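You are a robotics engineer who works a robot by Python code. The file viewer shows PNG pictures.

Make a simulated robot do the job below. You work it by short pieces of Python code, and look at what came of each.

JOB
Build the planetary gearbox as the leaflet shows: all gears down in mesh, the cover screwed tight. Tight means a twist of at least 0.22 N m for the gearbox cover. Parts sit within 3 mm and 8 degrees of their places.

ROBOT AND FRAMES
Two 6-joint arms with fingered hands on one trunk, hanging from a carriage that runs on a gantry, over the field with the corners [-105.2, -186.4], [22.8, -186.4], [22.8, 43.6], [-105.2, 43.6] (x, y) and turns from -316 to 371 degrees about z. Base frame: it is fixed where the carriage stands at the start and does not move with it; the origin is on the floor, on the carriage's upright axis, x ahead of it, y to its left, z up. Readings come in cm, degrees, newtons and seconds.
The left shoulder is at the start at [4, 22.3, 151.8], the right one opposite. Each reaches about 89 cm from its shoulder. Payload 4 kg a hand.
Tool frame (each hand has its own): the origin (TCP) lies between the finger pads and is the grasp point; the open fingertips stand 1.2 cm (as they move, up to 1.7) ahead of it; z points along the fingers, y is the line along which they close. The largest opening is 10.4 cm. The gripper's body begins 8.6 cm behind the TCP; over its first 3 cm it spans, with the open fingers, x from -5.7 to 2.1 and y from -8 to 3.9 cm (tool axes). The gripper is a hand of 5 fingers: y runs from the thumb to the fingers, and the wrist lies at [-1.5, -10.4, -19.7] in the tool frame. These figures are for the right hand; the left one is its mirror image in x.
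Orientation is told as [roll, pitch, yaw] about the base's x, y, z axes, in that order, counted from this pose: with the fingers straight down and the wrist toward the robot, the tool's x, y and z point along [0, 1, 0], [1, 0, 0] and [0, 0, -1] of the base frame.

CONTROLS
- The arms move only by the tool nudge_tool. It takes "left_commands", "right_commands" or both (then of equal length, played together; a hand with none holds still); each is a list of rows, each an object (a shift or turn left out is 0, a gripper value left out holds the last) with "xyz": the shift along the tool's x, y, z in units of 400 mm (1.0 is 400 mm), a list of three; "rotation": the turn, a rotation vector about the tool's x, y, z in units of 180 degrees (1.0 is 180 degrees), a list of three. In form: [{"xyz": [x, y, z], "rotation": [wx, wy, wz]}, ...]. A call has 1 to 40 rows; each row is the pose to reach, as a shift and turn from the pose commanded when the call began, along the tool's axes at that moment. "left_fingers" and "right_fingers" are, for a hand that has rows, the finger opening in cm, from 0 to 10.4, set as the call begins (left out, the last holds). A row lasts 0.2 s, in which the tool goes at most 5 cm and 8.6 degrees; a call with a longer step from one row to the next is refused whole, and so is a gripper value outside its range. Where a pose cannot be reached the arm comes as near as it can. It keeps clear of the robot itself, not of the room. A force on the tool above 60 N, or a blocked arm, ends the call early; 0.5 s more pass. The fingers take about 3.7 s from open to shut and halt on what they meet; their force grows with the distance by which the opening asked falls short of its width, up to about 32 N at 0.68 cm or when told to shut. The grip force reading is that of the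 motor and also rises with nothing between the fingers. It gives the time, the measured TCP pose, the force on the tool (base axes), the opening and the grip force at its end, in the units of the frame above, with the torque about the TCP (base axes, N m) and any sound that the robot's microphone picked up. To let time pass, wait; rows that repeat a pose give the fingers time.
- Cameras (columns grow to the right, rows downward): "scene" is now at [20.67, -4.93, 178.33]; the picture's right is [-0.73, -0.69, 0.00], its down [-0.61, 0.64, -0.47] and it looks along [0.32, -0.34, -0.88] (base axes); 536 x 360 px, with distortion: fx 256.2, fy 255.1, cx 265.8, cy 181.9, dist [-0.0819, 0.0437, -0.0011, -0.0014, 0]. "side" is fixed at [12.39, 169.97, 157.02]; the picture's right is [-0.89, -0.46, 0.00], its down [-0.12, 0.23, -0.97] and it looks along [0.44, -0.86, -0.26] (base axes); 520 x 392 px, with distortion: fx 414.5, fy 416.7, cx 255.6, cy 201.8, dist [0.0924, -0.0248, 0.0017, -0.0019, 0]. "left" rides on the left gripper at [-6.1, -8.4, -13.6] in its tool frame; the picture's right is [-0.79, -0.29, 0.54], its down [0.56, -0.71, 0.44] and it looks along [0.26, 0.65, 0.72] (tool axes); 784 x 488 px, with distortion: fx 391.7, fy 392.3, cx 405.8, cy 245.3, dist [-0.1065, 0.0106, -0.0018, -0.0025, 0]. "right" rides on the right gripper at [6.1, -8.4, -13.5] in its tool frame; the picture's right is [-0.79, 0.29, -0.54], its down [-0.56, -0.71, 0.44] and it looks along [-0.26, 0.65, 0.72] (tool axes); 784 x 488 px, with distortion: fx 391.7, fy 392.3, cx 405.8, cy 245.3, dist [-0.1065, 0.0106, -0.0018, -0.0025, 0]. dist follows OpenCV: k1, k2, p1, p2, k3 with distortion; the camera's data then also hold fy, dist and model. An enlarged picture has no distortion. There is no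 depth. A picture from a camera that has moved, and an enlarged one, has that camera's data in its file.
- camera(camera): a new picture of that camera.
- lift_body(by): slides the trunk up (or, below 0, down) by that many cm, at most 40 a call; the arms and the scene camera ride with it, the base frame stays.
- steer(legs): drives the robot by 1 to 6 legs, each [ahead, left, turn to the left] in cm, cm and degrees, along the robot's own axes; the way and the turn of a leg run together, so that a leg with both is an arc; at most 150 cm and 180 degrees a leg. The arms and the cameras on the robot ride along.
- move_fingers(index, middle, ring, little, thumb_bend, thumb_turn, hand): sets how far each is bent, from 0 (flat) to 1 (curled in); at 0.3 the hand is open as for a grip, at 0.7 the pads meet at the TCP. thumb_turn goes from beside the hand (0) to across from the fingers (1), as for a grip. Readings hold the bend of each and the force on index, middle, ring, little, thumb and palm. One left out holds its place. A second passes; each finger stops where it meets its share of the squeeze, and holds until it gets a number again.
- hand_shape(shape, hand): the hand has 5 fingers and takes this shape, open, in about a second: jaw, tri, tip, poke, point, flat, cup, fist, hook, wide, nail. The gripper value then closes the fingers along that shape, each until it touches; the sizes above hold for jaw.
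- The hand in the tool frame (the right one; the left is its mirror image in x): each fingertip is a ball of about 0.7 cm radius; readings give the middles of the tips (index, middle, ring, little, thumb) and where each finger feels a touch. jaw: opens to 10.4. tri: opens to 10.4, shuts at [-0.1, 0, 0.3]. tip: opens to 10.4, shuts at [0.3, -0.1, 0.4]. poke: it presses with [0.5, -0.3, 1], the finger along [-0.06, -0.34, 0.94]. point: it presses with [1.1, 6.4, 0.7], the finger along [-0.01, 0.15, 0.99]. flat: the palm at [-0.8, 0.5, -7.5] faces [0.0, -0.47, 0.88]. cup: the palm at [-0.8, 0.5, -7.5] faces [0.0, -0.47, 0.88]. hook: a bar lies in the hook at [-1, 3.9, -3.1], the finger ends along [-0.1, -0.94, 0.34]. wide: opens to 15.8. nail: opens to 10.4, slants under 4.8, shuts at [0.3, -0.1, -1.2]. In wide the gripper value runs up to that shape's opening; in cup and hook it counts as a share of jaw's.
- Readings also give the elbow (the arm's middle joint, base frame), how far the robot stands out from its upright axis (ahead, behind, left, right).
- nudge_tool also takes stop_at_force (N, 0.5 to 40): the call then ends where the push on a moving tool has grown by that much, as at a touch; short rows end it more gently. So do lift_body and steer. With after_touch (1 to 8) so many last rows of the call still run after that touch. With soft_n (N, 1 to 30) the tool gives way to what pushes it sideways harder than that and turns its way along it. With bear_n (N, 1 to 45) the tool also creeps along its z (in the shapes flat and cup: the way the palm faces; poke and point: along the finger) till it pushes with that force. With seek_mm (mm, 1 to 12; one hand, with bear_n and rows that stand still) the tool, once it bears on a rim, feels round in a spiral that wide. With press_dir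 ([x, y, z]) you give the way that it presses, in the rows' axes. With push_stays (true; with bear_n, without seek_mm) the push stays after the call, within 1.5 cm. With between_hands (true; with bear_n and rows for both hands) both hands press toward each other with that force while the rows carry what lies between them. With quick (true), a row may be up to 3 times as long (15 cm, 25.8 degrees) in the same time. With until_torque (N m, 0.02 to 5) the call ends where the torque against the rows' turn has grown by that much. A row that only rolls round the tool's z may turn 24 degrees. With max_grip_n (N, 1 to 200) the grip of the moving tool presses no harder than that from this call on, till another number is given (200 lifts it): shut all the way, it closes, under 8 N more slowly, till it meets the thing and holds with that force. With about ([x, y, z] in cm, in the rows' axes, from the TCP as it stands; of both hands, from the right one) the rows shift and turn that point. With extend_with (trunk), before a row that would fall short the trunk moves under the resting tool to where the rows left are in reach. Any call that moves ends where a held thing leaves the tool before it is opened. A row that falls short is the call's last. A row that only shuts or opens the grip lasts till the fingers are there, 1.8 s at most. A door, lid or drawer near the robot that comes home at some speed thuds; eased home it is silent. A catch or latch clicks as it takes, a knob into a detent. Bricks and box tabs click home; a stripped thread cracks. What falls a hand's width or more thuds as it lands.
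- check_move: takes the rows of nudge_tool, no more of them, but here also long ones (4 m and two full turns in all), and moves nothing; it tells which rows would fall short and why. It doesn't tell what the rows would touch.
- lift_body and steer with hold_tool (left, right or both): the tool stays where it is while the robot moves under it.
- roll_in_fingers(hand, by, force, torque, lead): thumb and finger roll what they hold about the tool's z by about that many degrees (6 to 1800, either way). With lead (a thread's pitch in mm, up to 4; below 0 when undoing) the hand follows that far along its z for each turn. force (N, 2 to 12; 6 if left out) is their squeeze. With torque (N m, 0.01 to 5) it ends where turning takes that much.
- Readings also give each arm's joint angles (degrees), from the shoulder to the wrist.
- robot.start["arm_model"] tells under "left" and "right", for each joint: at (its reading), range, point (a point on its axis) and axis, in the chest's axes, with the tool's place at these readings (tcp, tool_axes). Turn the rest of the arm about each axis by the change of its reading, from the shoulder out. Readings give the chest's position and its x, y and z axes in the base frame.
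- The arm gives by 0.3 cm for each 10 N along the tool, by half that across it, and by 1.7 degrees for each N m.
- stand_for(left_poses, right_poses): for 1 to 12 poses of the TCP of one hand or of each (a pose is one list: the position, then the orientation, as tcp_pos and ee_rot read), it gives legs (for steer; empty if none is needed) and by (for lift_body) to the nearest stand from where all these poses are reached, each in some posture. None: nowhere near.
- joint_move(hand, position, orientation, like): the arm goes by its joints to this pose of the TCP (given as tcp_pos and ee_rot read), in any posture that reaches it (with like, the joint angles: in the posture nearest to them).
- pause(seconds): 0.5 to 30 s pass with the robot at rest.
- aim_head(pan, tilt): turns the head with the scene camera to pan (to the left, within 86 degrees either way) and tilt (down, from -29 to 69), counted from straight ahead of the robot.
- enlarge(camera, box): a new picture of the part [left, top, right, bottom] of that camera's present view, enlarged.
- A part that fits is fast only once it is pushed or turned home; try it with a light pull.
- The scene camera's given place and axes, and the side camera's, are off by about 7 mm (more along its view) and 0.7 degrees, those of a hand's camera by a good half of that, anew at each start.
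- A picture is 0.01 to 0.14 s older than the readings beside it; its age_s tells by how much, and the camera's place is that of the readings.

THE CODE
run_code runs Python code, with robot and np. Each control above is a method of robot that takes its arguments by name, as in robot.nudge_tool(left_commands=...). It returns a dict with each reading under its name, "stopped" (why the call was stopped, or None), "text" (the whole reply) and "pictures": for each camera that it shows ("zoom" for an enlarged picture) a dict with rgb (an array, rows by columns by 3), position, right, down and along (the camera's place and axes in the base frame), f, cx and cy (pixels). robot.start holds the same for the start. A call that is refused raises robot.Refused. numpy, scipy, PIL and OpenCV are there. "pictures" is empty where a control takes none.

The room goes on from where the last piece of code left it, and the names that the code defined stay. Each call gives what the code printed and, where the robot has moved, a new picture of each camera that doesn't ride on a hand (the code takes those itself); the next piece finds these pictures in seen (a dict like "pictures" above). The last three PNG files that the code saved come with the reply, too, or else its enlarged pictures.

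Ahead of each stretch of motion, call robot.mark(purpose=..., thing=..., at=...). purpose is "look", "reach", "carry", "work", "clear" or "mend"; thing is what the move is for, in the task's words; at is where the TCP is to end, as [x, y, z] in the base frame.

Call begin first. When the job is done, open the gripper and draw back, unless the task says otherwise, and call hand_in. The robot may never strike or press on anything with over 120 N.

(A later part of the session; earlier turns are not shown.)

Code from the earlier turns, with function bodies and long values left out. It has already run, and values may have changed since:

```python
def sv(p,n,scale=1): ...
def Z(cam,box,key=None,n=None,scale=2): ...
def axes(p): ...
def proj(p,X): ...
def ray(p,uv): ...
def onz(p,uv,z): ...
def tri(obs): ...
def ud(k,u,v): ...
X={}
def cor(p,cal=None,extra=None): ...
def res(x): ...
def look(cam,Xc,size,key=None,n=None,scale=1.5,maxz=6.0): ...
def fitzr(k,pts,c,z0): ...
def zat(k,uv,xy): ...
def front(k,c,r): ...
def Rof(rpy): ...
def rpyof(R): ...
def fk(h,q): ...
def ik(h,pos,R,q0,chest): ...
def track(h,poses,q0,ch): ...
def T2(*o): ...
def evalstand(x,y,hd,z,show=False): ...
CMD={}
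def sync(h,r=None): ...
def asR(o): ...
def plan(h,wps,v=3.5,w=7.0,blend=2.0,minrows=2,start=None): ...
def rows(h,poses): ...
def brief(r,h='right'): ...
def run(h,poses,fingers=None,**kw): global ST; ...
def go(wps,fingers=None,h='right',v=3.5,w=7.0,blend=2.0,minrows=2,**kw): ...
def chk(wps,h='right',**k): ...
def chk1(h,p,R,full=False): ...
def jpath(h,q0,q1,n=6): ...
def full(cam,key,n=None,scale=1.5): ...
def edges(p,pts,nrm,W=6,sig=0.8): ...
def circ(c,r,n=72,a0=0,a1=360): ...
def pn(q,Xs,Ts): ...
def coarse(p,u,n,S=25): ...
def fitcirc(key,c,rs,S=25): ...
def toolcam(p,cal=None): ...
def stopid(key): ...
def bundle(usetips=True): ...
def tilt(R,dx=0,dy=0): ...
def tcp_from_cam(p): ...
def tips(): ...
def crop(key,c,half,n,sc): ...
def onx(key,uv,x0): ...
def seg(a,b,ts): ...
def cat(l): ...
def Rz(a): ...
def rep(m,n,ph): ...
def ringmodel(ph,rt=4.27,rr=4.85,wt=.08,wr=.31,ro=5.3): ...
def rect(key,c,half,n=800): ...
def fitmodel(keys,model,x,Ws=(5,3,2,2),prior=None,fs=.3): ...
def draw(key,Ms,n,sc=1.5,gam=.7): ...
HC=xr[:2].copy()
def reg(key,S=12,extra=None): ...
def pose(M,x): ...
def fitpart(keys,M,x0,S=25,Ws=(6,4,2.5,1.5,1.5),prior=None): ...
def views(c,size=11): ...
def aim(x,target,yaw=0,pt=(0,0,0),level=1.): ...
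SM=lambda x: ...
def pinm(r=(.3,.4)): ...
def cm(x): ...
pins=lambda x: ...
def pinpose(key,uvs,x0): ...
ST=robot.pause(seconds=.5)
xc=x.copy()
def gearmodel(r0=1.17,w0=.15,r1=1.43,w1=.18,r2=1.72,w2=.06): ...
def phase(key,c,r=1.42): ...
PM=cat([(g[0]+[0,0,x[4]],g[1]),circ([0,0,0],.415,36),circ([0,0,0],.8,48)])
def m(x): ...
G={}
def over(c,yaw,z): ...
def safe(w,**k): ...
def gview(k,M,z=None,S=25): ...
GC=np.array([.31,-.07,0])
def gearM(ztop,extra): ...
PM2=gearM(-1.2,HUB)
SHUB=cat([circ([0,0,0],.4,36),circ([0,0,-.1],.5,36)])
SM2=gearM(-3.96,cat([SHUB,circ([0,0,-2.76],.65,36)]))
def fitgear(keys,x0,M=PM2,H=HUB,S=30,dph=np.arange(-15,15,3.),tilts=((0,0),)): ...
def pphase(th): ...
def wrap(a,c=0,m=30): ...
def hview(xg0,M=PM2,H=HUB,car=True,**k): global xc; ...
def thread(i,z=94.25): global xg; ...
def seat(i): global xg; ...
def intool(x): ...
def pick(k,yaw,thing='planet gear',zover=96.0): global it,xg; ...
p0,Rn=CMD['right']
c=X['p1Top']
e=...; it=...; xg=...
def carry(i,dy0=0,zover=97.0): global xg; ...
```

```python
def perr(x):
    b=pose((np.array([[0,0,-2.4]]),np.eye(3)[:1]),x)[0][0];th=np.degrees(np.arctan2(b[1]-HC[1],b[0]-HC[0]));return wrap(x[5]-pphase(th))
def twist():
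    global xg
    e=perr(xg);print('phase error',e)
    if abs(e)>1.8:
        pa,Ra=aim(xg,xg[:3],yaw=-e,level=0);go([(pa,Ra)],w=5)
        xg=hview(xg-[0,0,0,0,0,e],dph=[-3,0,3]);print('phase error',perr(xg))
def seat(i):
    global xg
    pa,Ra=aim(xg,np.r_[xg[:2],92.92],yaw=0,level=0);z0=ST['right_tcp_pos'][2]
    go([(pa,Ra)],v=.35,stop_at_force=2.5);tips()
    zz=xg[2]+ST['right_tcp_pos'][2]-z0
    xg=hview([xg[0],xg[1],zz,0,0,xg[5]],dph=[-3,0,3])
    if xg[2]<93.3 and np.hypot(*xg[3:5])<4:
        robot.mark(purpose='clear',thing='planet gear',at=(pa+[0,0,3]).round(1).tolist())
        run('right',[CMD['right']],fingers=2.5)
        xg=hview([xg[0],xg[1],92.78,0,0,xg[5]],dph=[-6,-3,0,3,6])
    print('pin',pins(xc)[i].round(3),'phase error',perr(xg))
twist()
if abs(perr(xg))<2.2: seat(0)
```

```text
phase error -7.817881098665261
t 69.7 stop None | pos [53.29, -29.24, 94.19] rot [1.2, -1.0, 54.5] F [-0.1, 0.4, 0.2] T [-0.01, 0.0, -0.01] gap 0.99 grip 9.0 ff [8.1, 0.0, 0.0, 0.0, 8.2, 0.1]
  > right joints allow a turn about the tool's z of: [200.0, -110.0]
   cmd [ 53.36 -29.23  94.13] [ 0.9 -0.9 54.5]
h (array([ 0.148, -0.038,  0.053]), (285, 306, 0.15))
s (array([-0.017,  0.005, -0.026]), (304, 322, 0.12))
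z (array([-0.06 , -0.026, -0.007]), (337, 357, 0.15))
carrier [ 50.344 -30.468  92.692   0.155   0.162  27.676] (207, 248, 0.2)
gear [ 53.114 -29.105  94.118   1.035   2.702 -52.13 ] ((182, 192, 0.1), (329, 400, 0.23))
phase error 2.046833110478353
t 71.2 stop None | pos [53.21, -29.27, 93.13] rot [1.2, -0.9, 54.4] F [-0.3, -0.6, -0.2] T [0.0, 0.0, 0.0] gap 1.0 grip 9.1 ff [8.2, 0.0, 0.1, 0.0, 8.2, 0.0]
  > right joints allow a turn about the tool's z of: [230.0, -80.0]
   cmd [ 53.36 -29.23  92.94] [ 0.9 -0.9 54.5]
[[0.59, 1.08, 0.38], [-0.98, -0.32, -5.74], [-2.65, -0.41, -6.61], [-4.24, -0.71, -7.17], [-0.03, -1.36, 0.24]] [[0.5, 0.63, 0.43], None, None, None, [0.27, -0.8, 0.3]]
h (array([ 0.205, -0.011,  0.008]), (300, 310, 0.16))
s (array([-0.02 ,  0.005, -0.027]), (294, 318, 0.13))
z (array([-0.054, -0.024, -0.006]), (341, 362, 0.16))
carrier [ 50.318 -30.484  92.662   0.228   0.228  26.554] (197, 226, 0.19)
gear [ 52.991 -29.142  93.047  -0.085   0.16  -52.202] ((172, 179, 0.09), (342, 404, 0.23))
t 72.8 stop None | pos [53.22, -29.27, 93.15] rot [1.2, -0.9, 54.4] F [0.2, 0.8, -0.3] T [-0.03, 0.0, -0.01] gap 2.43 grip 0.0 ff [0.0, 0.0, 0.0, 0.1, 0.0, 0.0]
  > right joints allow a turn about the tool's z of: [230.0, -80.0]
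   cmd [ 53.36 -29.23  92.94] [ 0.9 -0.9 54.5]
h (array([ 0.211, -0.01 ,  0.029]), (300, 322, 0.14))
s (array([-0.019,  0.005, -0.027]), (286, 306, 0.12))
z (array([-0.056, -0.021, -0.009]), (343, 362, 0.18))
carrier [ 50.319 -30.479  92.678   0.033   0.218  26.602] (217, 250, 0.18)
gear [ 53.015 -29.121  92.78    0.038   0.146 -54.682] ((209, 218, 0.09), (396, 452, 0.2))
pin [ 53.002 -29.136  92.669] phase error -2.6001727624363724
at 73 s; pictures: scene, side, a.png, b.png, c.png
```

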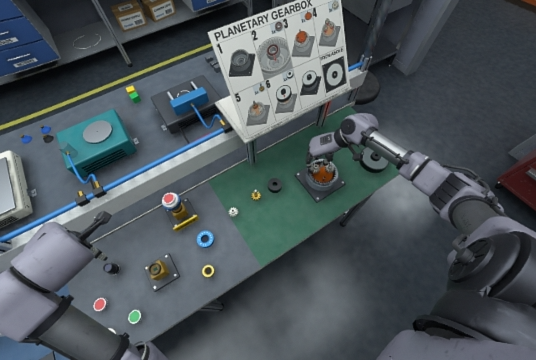

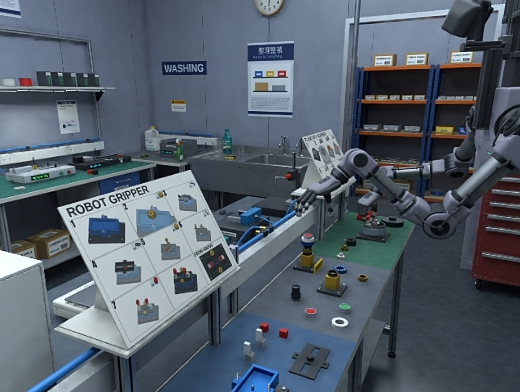

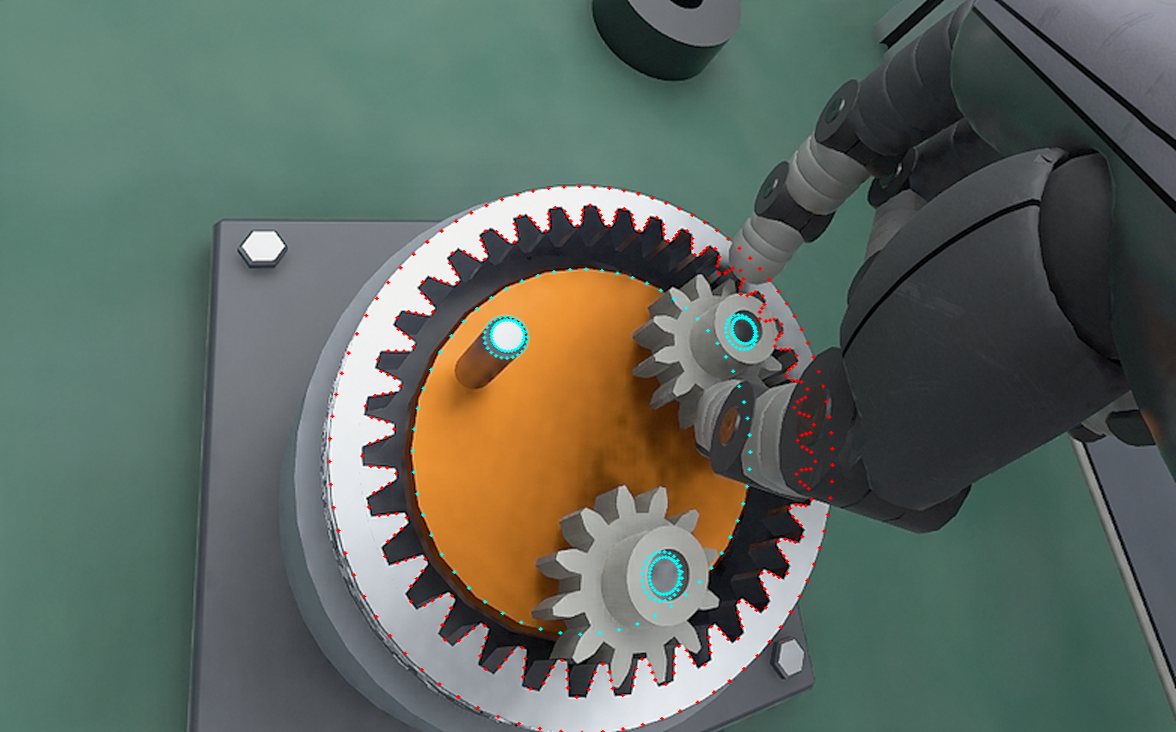

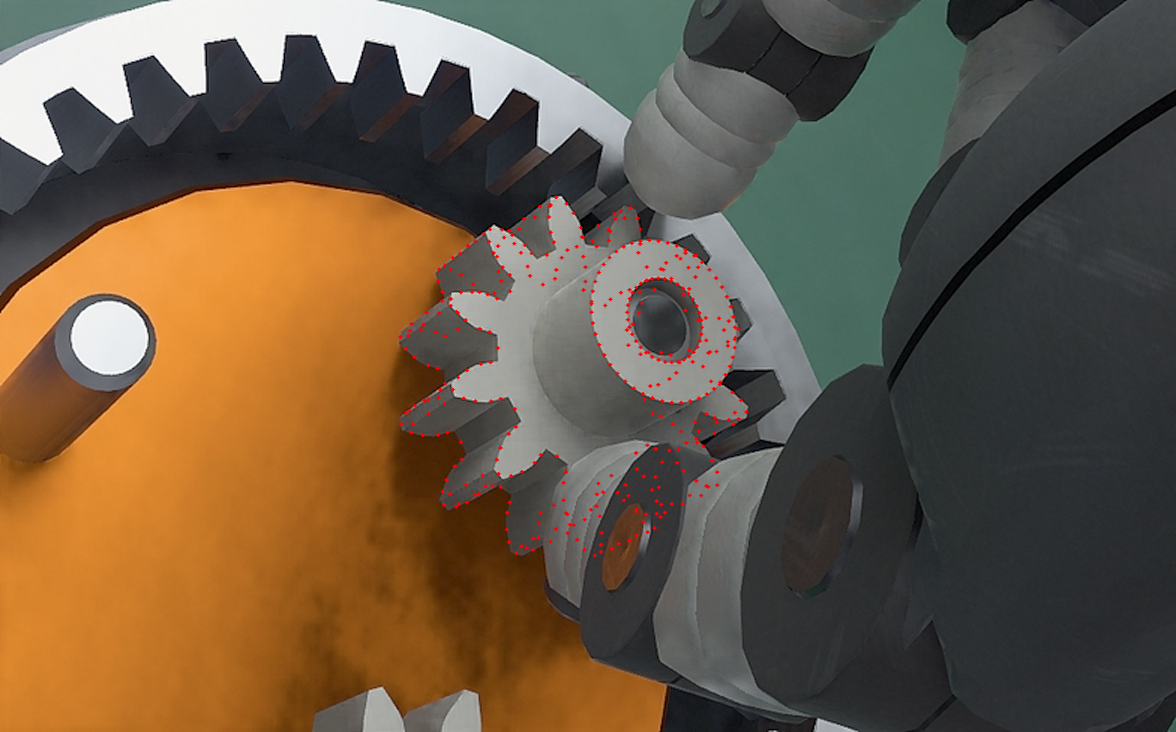

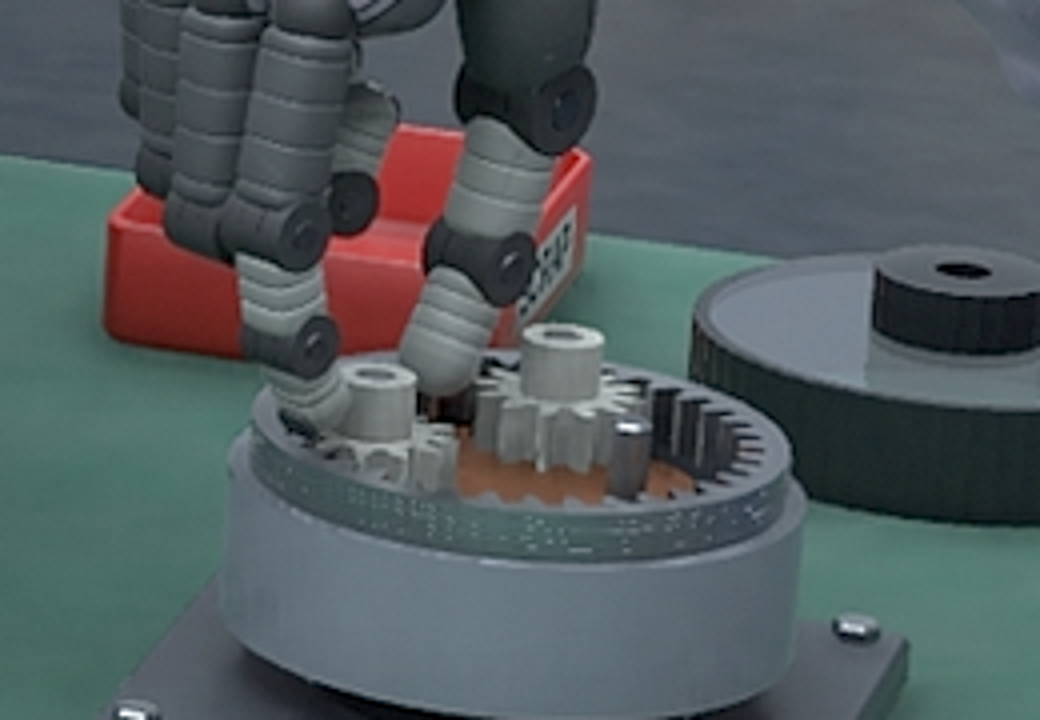

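```python
def pick(k,yaw,thing='planet gear',zover=96.0):
    global xg,it
    p0,Rn=CMD['right'];c=X[k].copy()
    look('scene',c,5,'z');x2,e=fitmodel(['z'],lambda x:pose(PM,[x[0],x[1],c[2],0,0,x[2]]),G[k],Ws=(3,2,1.5,1.5));print('scene',x2.round(2),e)
    assert e[0]>130
    w=[(np.r_[p0[:2],zover],Rn),over(c,yaw,zover-1),over(c,yaw,89.2)]
    safe(w,v=3.6,blend=2.2)
    robot.mark(purpose='reach',thing=thing,at=over(c,yaw,87.45)[0].round(1).tolist())
    go(w,v=3.6,blend=2.2)
    def lk(x0,**k):
        global xg,it
        look('right',c-[0,0,.6],7,'h');xg,e=fitgear(['h'],x0,**k);it=intool(xg);print(xg.round(2),e,it.round(2));draw('h',[pose(PM2,xg)[0]],'a')
        assert e[1][0]>150
    lk([*c,0,0,G[k][2]],dph=[0]);assert not ST['stopped']
    p0,Rn=CMD['right'];go([(p0+Rn@(it-GC-[0,0,.03]),Rn)],v=.6,stop_at_force=3)
    lk(xg,dph=[0])
    p0,Rn=CMD['right'];d=it-GC-[0,0,.06]
    if abs(d[2])<.08 and np.linalg.norm(d[:2])<.18: d=0*d
    run('right',[(p0+Rn@d*.8,Rn)]*4,fingers=0,max_grip_n=9);tips()
    lk(xg)
pick('p3Top',45)
```

```text
scene [56.68  3.75 -3.54] (193, 198, 0.19)
t 75.9 stop None | pos [56.96, 3.73, 89.24] rot [-0.1, -0.1, 45.0] F [0.1, 0.0, 0.1] T [0.01, -0.02, 0.01] gap 2.43 grip 0.0 ff [0.0, 0.0, 0.0, 0.1, 0.0, 0.0]
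  > right joints allow a turn about the tool's z of: [30.0, -80.0]
   cmd [57.02  3.63 89.2 ] [ 0.  0. 45.]
[56.81  3.66 87.5   0.17  0.13 -3.46] ((215, 227, 0.09), (215, 226, 0.09)) [ 0.16 -0.16  1.78]
t 77.5 stop None | pos [57.08, 3.49, 87.66] rot [-0.2, -0.1, 45.0] F [0.5, -0.5, -0.4] T [-0.04, 0.0, 0.01] gap 2.43 grip 0.0 ff [0.0, 0.1, 0.1, 0.1, 0.0, 0.1]
  > right joints allow a turn about the tool's z of: [40.0, -80.0]
   cmd [57.07  3.46 87.45] [ 0.  0. 45.]
[56.68  3.7  87.44  0.2   0.12 -3.4 ] ((211, 219, 0.1), (209, 216, 0.1)) [ 0.3  -0.15  0.06]
t 79.6 stop None | pos [57.05, 3.49, 87.66] rot [-0.2, -0.1, 45.0] F [-1.1, 0.0, 0.5] T [-0.02, 0.0, 0.02] gap 0.92 grip 9.0 ff [8.6, 0.1, 0.0, 0.1, 8.6, 0.0]
  > right joints allow a turn about the tool's z of: [40.0, -80.0]
   cmd [57.07  3.46 87.45] [ 0.  0. 45.]
[[0.53, 1.0, 0.4], [-1.1, -0.24, -5.77], [-2.68, -0.61, -6.53], [-4.17, -0.94, -6.94], [-0.1, -1.41, 0.31]] [[0.53, 0.49, 0.38], None, None, None, [0.13, -0.88, 0.25]]
[56.7   3.66 87.47 -0.74  0.86 -1.98] ((177, 190, 0.1), (175, 188, 0.1)) [ 0.25 -0.15  0.03]
at 80 s; pictures: scene, side, a.png
```

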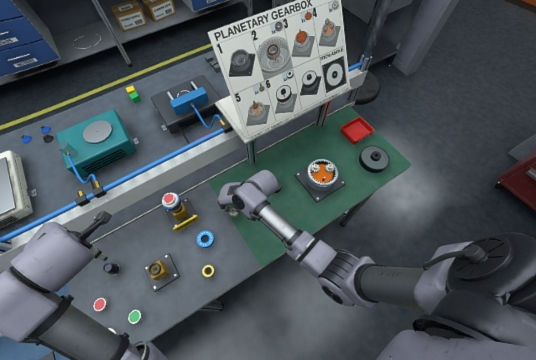

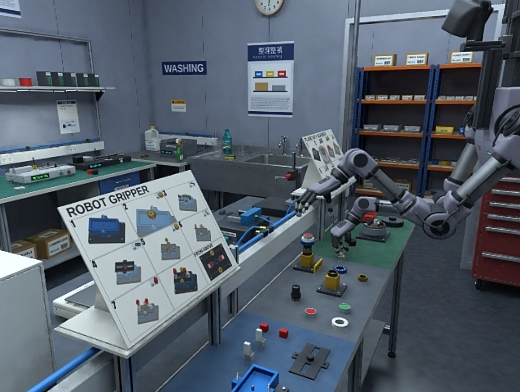

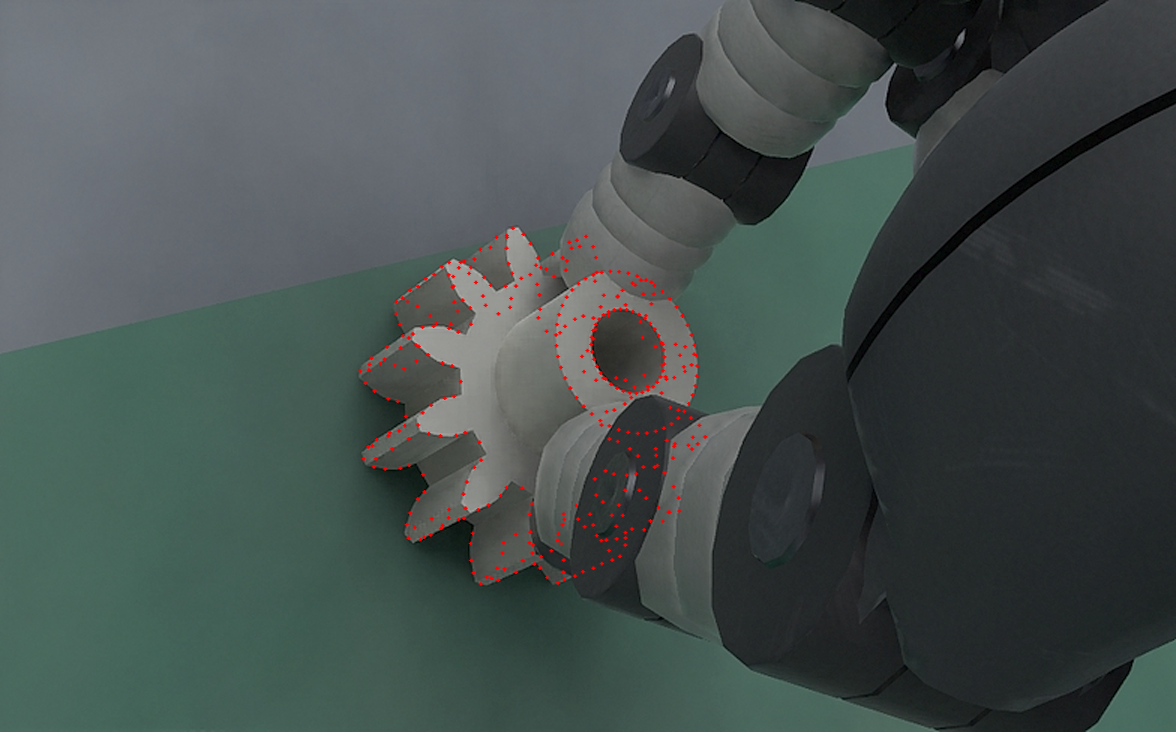

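```python
carry(1)
if np.linalg.norm((xg[:2]-pins(xc)[1][:2]))<.4 and np.hypot(*xg[3:5])<4 and not ST['stopped']: thread(1,z=94.3);print(perr(xg))
```

```text
[ 47.81474862 -28.82763876  92.68886626] 8.523124745181356
t 83.7 stop None | pos [48.07, -28.83, 95.69] rot [-0.2, -0.9, 53.7] F [-0.2, -0.2, 0.0] T [0.03, -0.01, 0.01] gap 0.92 grip 9.1 ff [8.5, 0.1, 0.0, 0.0, 8.5, 0.1]
  > right joints allow a turn about the tool's z of: [170.0, -80.0]
   cmd [ 48.1  -28.86  95.67] [-0.1 -1.1 53.5]
[[0.53, 1.0, 0.4], [-1.01, -0.19, -5.78], [-2.74, -0.49, -6.39], [-4.34, -0.79, -7.01], [-0.1, -1.41, 0.31]] [[0.48, 0.67, 0.36], None, None, None, [0.1, -0.92, 0.31]]
h (array([ 0.187, -0.08 , -0.034]), (253, 275, 0.14))
s (array([-0.018,  0.006, -0.028]), (290, 319, 0.15))
z (array([-0.052, -0.032, -0.001]), (298, 324, 0.16))
carrier [ 50.299 -30.486  92.666   0.522  -0.536  27.981] (122, 159, 0.24)
gear [ 47.752 -28.762  95.567  -0.926   0.047 -53.935] ((187, 197, 0.11), (326, 394, 0.22))
pin [ 47.756 -28.896  92.657] phase error 2.2843585104270403
t 85.6 stop None | pos [47.93, -29.08, 94.47] rot [0.1, -1.9, 51.4] F [-0.6, 1.6, 0.5] T [0.01, -0.02, -0.01] gap 0.92 grip 9.2 ff [8.7, 0.0, 0.1, 0.0, 8.5, 0.1]
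  > right joints allow a turn about the tool's z of: [170.0, -80.0]
   cmd [ 48.1  -29.01  94.4 ] [ 0.4 -1.9 51.2]
[[0.53, 1.0, 0.4], [-1.01, -0.19, -5.78], [-2.74, -0.49, -6.39], [-4.34, -0.79, -7.01], [-0.1, -1.41, 0.31]] [[0.51, 0.58, 0.34], None, None, None, [0.12, -0.92, 0.29]]
h (array([ 0.151, -0.071, -0.066]), (216, 244, 0.26))
s (array([-0.019,  0.006, -0.029]), (294, 318, 0.13))
z (array([-0.062, -0.035, -0.003]), (294, 316, 0.17))
carrier [ 50.245 -30.461  92.775  -1.12   -0.722  28.143] (106, 130, 0.23)
gear [ 47.68  -28.994  94.314   0.609  -0.252 -56.247] ((179, 188, 0.1), (347, 408, 0.2))
pin [ 47.697 -28.879  92.712] phase error 0.2971535623770407
5.9614526162964125
at 86 s; pictures: scene, side, a.png, b.png, c.png
```

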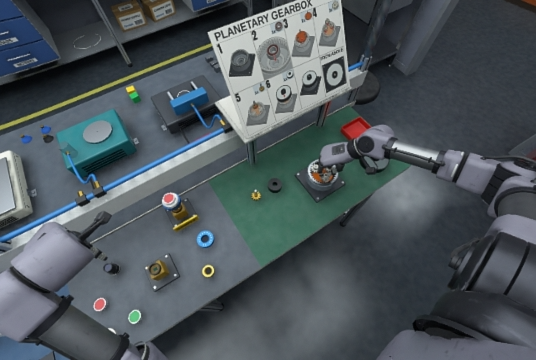

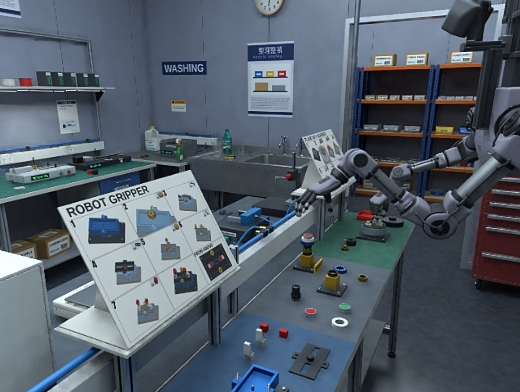

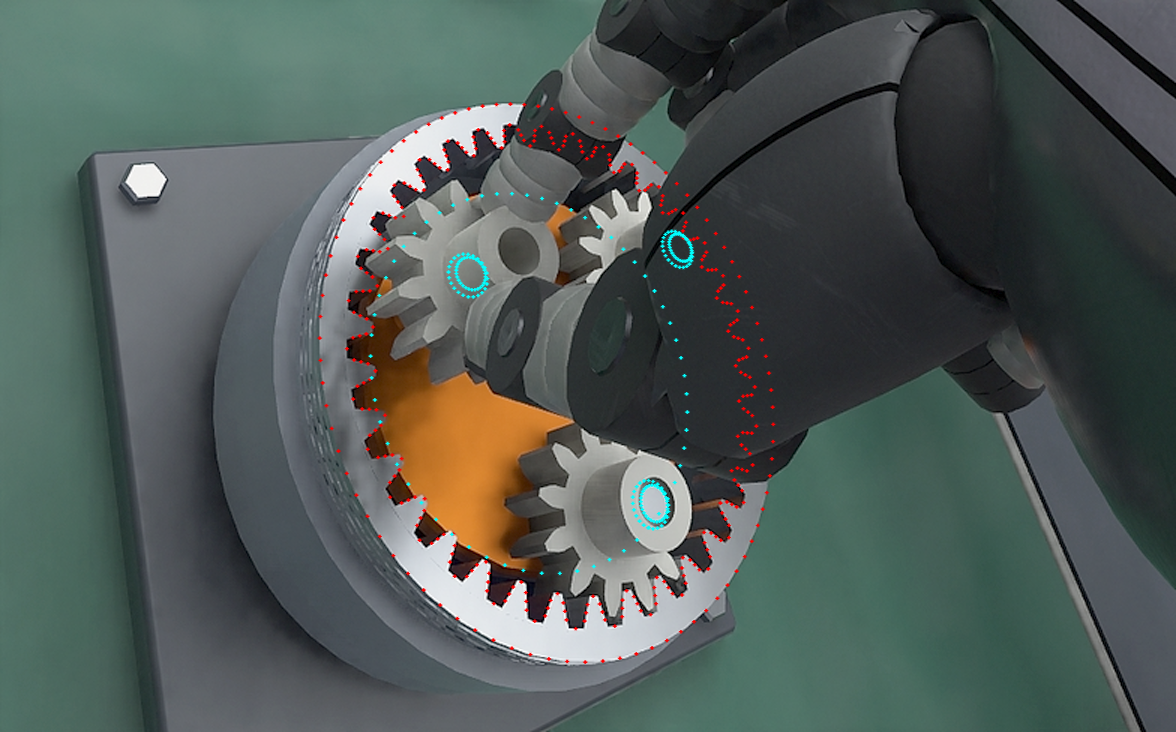

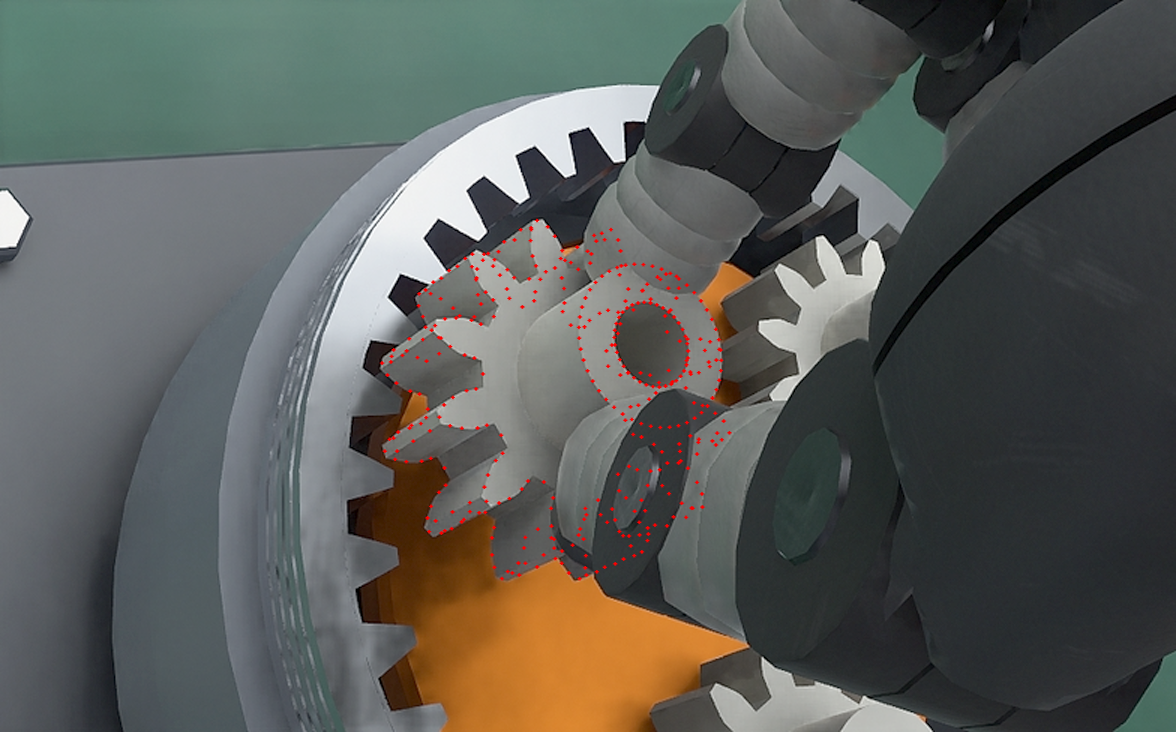

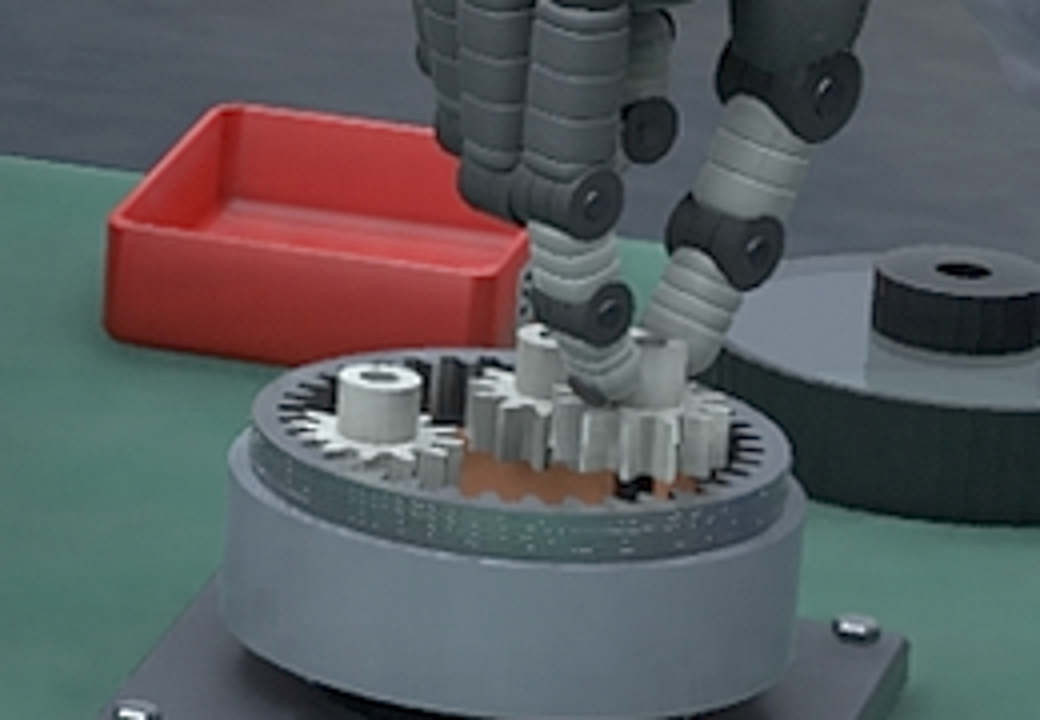

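```python
twist()
if abs(perr(xg))<2.4: seat(1)
```

```text
phase error 5.9614526162964125
t 86.7 stop None | pos [47.95, -29.11, 94.56] rot [0.5, -1.8, 45.6] F [1.0, 0.8, -0.1] T [0.02, 0.03, -0.01] gap 0.92 grip 8.8 ff [8.7, 0.0, 0.0, 0.0, 8.8, 0.0]
  > right joints allow a turn about the tool's z of: [160.0, -90.0]
   cmd [ 48.1  -29.05  94.4 ] [ 0.4 -1.9 45.3]
h (array([ 0.092, -0.037, -0.025]), (223, 243, 0.17))
s (array([-0.017,  0.006, -0.029]), (295, 325, 0.13))
z (array([-0.05 , -0.024, -0.005]), (286, 310, 0.16))
carrier [ 50.28  -30.419  92.696  -1.991  -1.001  26.714] (103, 133, 0.25)
gear [ 47.754 -28.859  94.369   0.393   0.115 -62.084] ((179, 188, 0.12), (340, 401, 0.2))
phase error -5.137580425659763
at 87 s; pictures: scene, side, a.png, b.png, c.png
```

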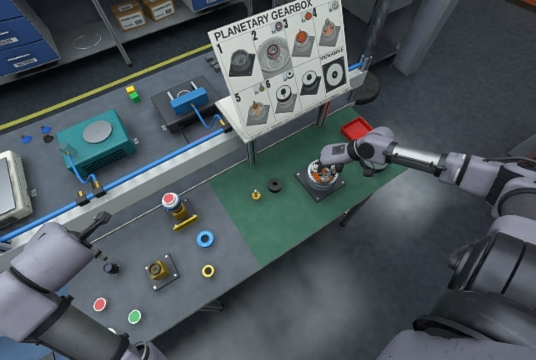

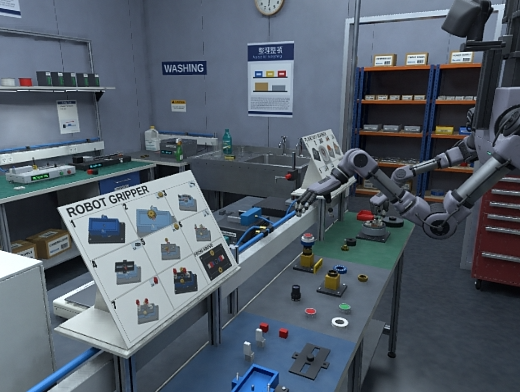

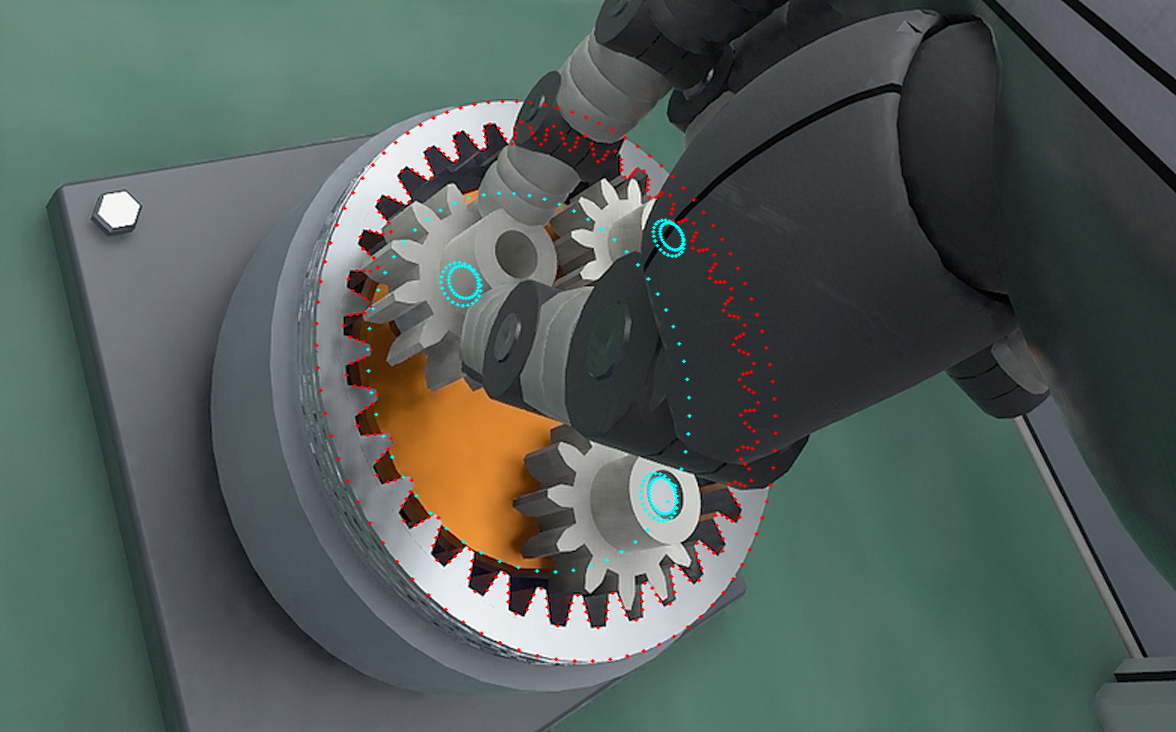

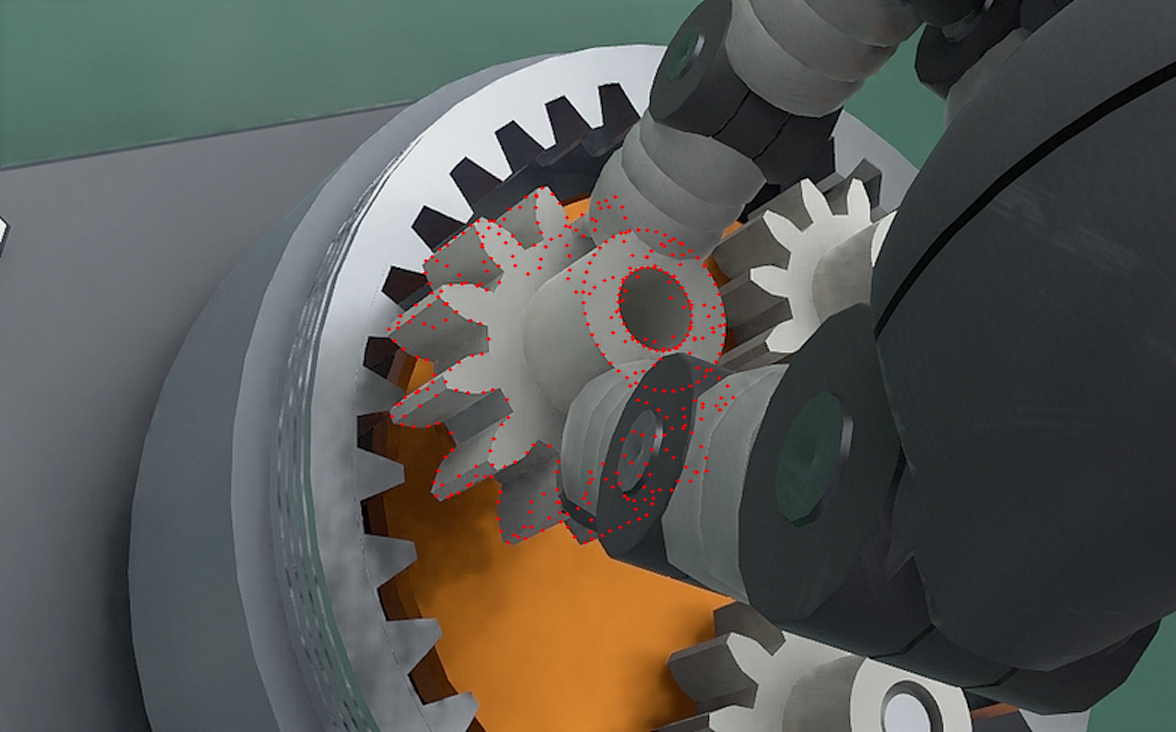

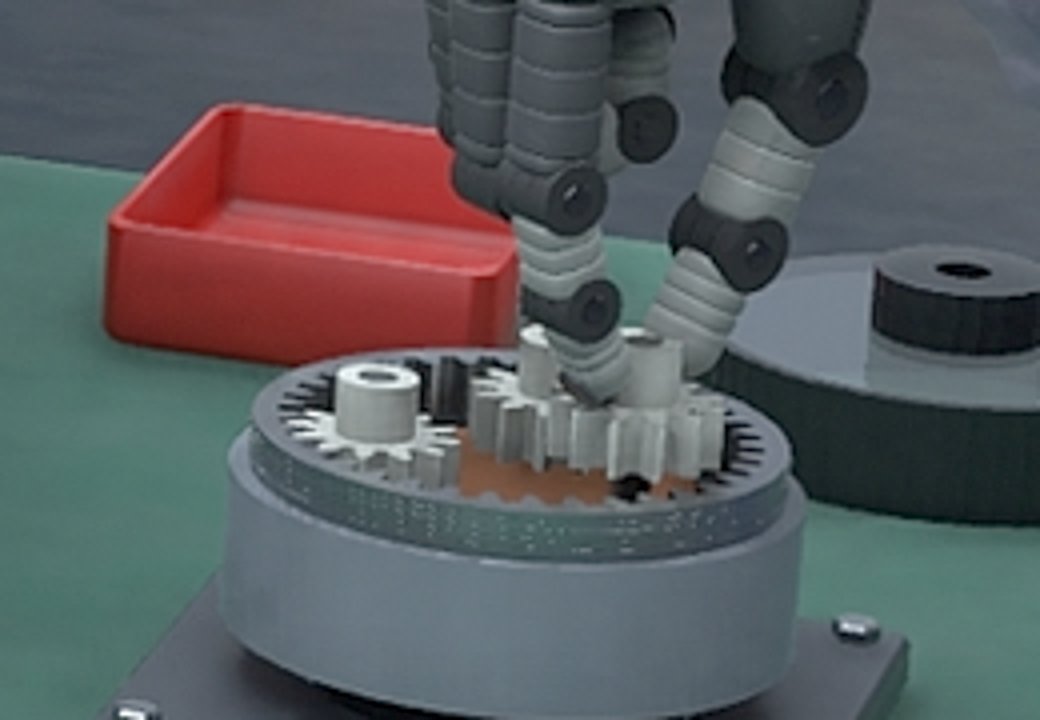

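```python
e=perr(xg)
pa,Ra=aim(xg,np.r_[xg[:2],94.1],yaw=-e*.8,level=0);z0=ST['right_tcp_pos'][2]
go([(pa,Ra),(pa-[0,0,1.2],Ra)],v=.25,w=3,blend=.1,stop_at_force=2.2);tips()
xg=hview([xg[0],xg[1],xg[2]+ST['right_tcp_pos'][2]-z0,0,0,xg[5]-.8*e],dph=[-3,0,3],car=False);print(perr(xg))
```

```text
t 89.0 stop None | pos [48.01, -28.96, 93.04] rot [0.5, -1.8, 49.4] F [0.7, -0.1, -0.8] T [0.02, -0.01, 0.01] gap 0.92 grip 8.9 ff [8.4, 0.0, 0.1, 0.0, 8.6, 0.0]
  > right joints allow a turn about the tool's z of: [170.0, -90.0]
   cmd [ 48.11 -29.02  92.93] [ 0.4 -1.9 49.4]
[[0.53, 1.0, 0.4], [-1.01, -0.19, -5.78], [-2.69, -0.43, -6.65], [-4.31, -0.72, -7.13], [0.01, -1.41, 0.3]] [[0.52, 0.62, 0.42], None, None, None, [0.24, -0.89, 0.34]]
h (array([0.078, 0.004, 0.082]), (214, 244, 0.18))
s (array([-0.015,  0.007, -0.029]), (293, 331, 0.15))
z (array([-0.056, -0.024, -0.007]), (232, 256, 0.17))
gear [ 47.687 -28.869  92.89   -0.348  -0.113 -61.131] ((160, 172, 0.11), (299, 362, 0.27))
-1.7266075658856153
at 89 s; pictures: scene, side, a.png, b.png, c.png
```

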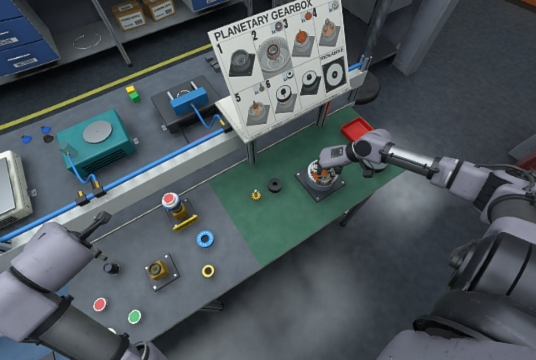

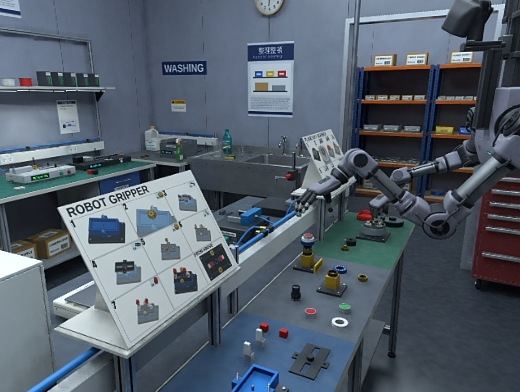

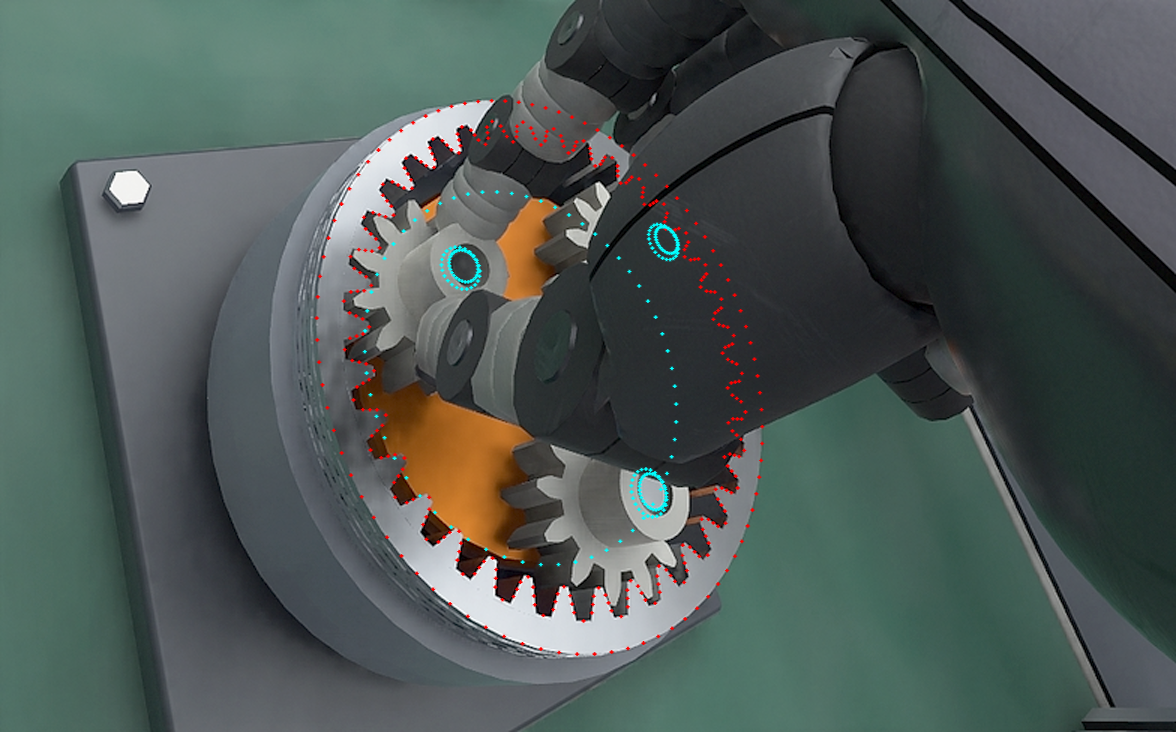

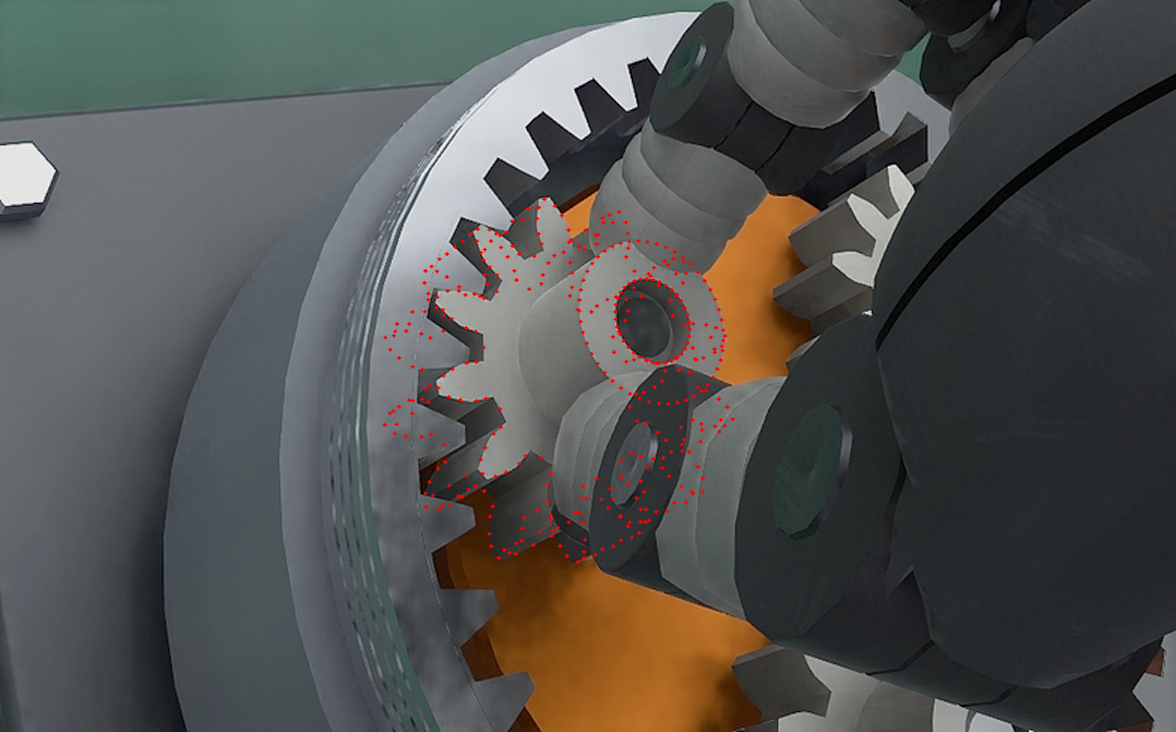

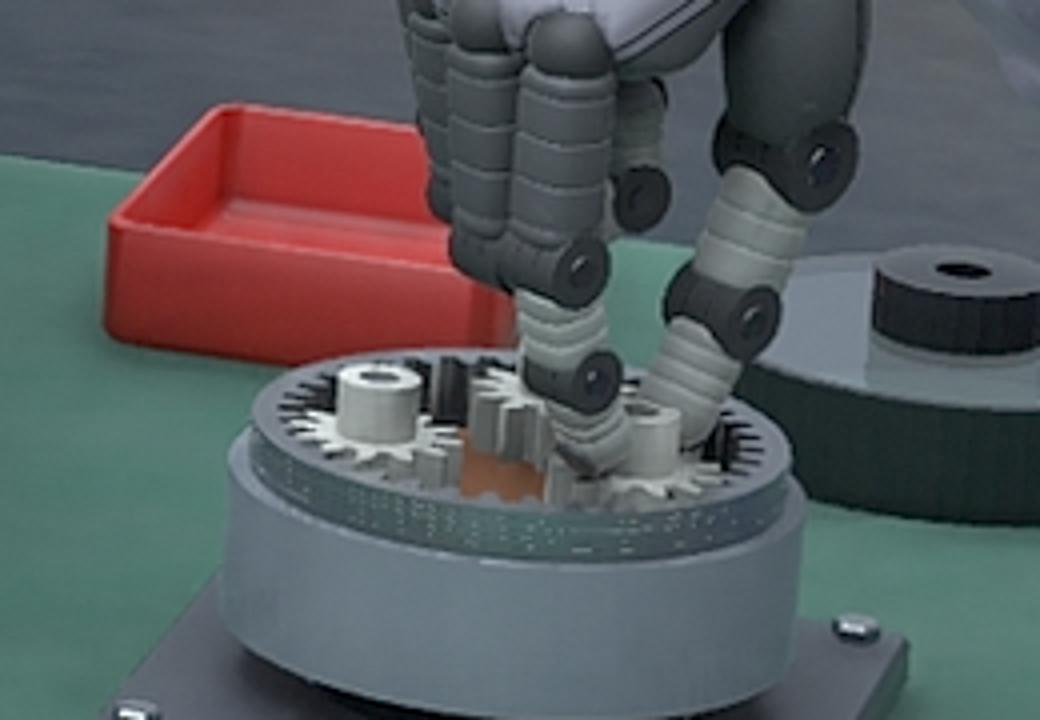

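```python
robot.mark(purpose='clear',thing='planet gear',at=(CMD['right'][0]+[0,0,3]).round(1).tolist())
run('right',[CMD['right']],fingers=2.4)
p0,Rn=CMD['right'];c=X['sunTop'].copy();GC=np.array([.29,-.08,0])
w=[(np.r_[p0[:2],96],Rn),over(c,40,95.5),over(c,40,92.0)];safe(w,v=3.4,blend=2.2)
robot.mark(purpose='reach',thing='sun gear',at=over(c,40,89)[0].round(1).tolist())
go(w,v=3.4,blend=2.2)
def lks(x0,**k):
    global xg,it
    look('right',np.array(x0[:3])-[0,0,2.5],7,'h');xg,e=fitgear(['h'],x0,SM2,SHUB,**k);it=intool(xg);print(xg.round(2),e,it.round(2));draw('h',[pose(SM2,xg)[0]],'a');return e
lks([*c,0,0,G['sunTop'][2]],dph=[0])
look('scene',np.r_[HC,92],5,'z');print(reg('z'));look('side',np.r_[HC,92],5,'s');print(reg('s'))
def planets(keys,th):
    out=[]
    for i in range(3):
        c=np.r_[HC,92.78]+Rz(th+120*i)@[3,0,0];R=[]
        for a in(-9,-6,-3,0,3,6,9):
            R.append(fitmodel(keys,lambda x:pose(PM,[x[0],x[1],x[2],0,0,x[3]]),[*c,pphase(th)+a],Ws=(3,2,1.5,1.5)))
        x,e=max(R,key=lambda r:r[1][0]);t=np.degrees(np.arctan2(x[1]-HC[1],x[0]-HC[0]));out.append(x)
        print(i,x.round(3),e,'angle',round(t,2),'ring err',round(wrap(x[3]-pphase(t)),2),'sun phase',round(wrap(2*t-x[3]+15,15),2))
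    return np.array(out)
PLs=planets(['z','s'],29.2)
crop('z',np.r_[HC,92],(110,100),None,4);draw('zc',[np.vstack([pose(PM,[*x[:3],0,0,x[3]])[0] for x in PLs])],'b',1,1)
```

```text
t 90.5 stop None | pos [48.02, -28.94, 93.05] rot [0.5, -1.8, 49.4] F [-0.2, 0.0, 0.9] T [0.01, -0.03, 0.04] gap 2.49 grip 0.1 ff [0.1, 0.0, 0.1, 0.1, 0.0, 0.0]
  > right joints allow a turn about the tool's z of: [170.0, -90.0]
   cmd [ 48.11 -29.02  92.93] [ 0.4 -1.9 49.4]
t 93.2 stop None | pos [57.9, -6.48, 92.06] rot [0.1, -0.2, 40.1] F [0.8, -0.6, -0.3] T [-0.03, 0.01, 0.0] gap 2.49 grip 0.1 ff [0.0, 0.1, 0.1, 0.1, 0.0, 0.1]
  > right joints allow a turn about the tool's z of: [190.0, -100.0]
   cmd [57.96 -6.53 92.  ] [ 0.  0. 40.]
[57.7  -6.46 90.21  0.01  0.47 -4.28] ((251, 262, 0.13), (248, 263, 0.13)) [ 0.11 -0.12  1.88]
(array([-0.044, -0.02 , -0.005]), (390, 411, 0.18))
(array([-0.016,  0.007, -0.03 ]), (316, 341, 0.13))
0 [ 52.913 -29.013  92.773 -55.031] (306, 338, 0.17) angle 28.57 ring err 2.37 sun phase 7.18
1 [ 47.711 -28.875  92.778 -60.797] (307, 340, 0.18) angle 149.26 ring err -2.02 sun phase 14.32
2 [ 50.179 -33.407  92.775 -56.324] (306, 329, 0.17) angle -92.67 ring err -1.41 sun phase 5.98
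at 93 s; pictures: scene, side, a.png, b.png
```

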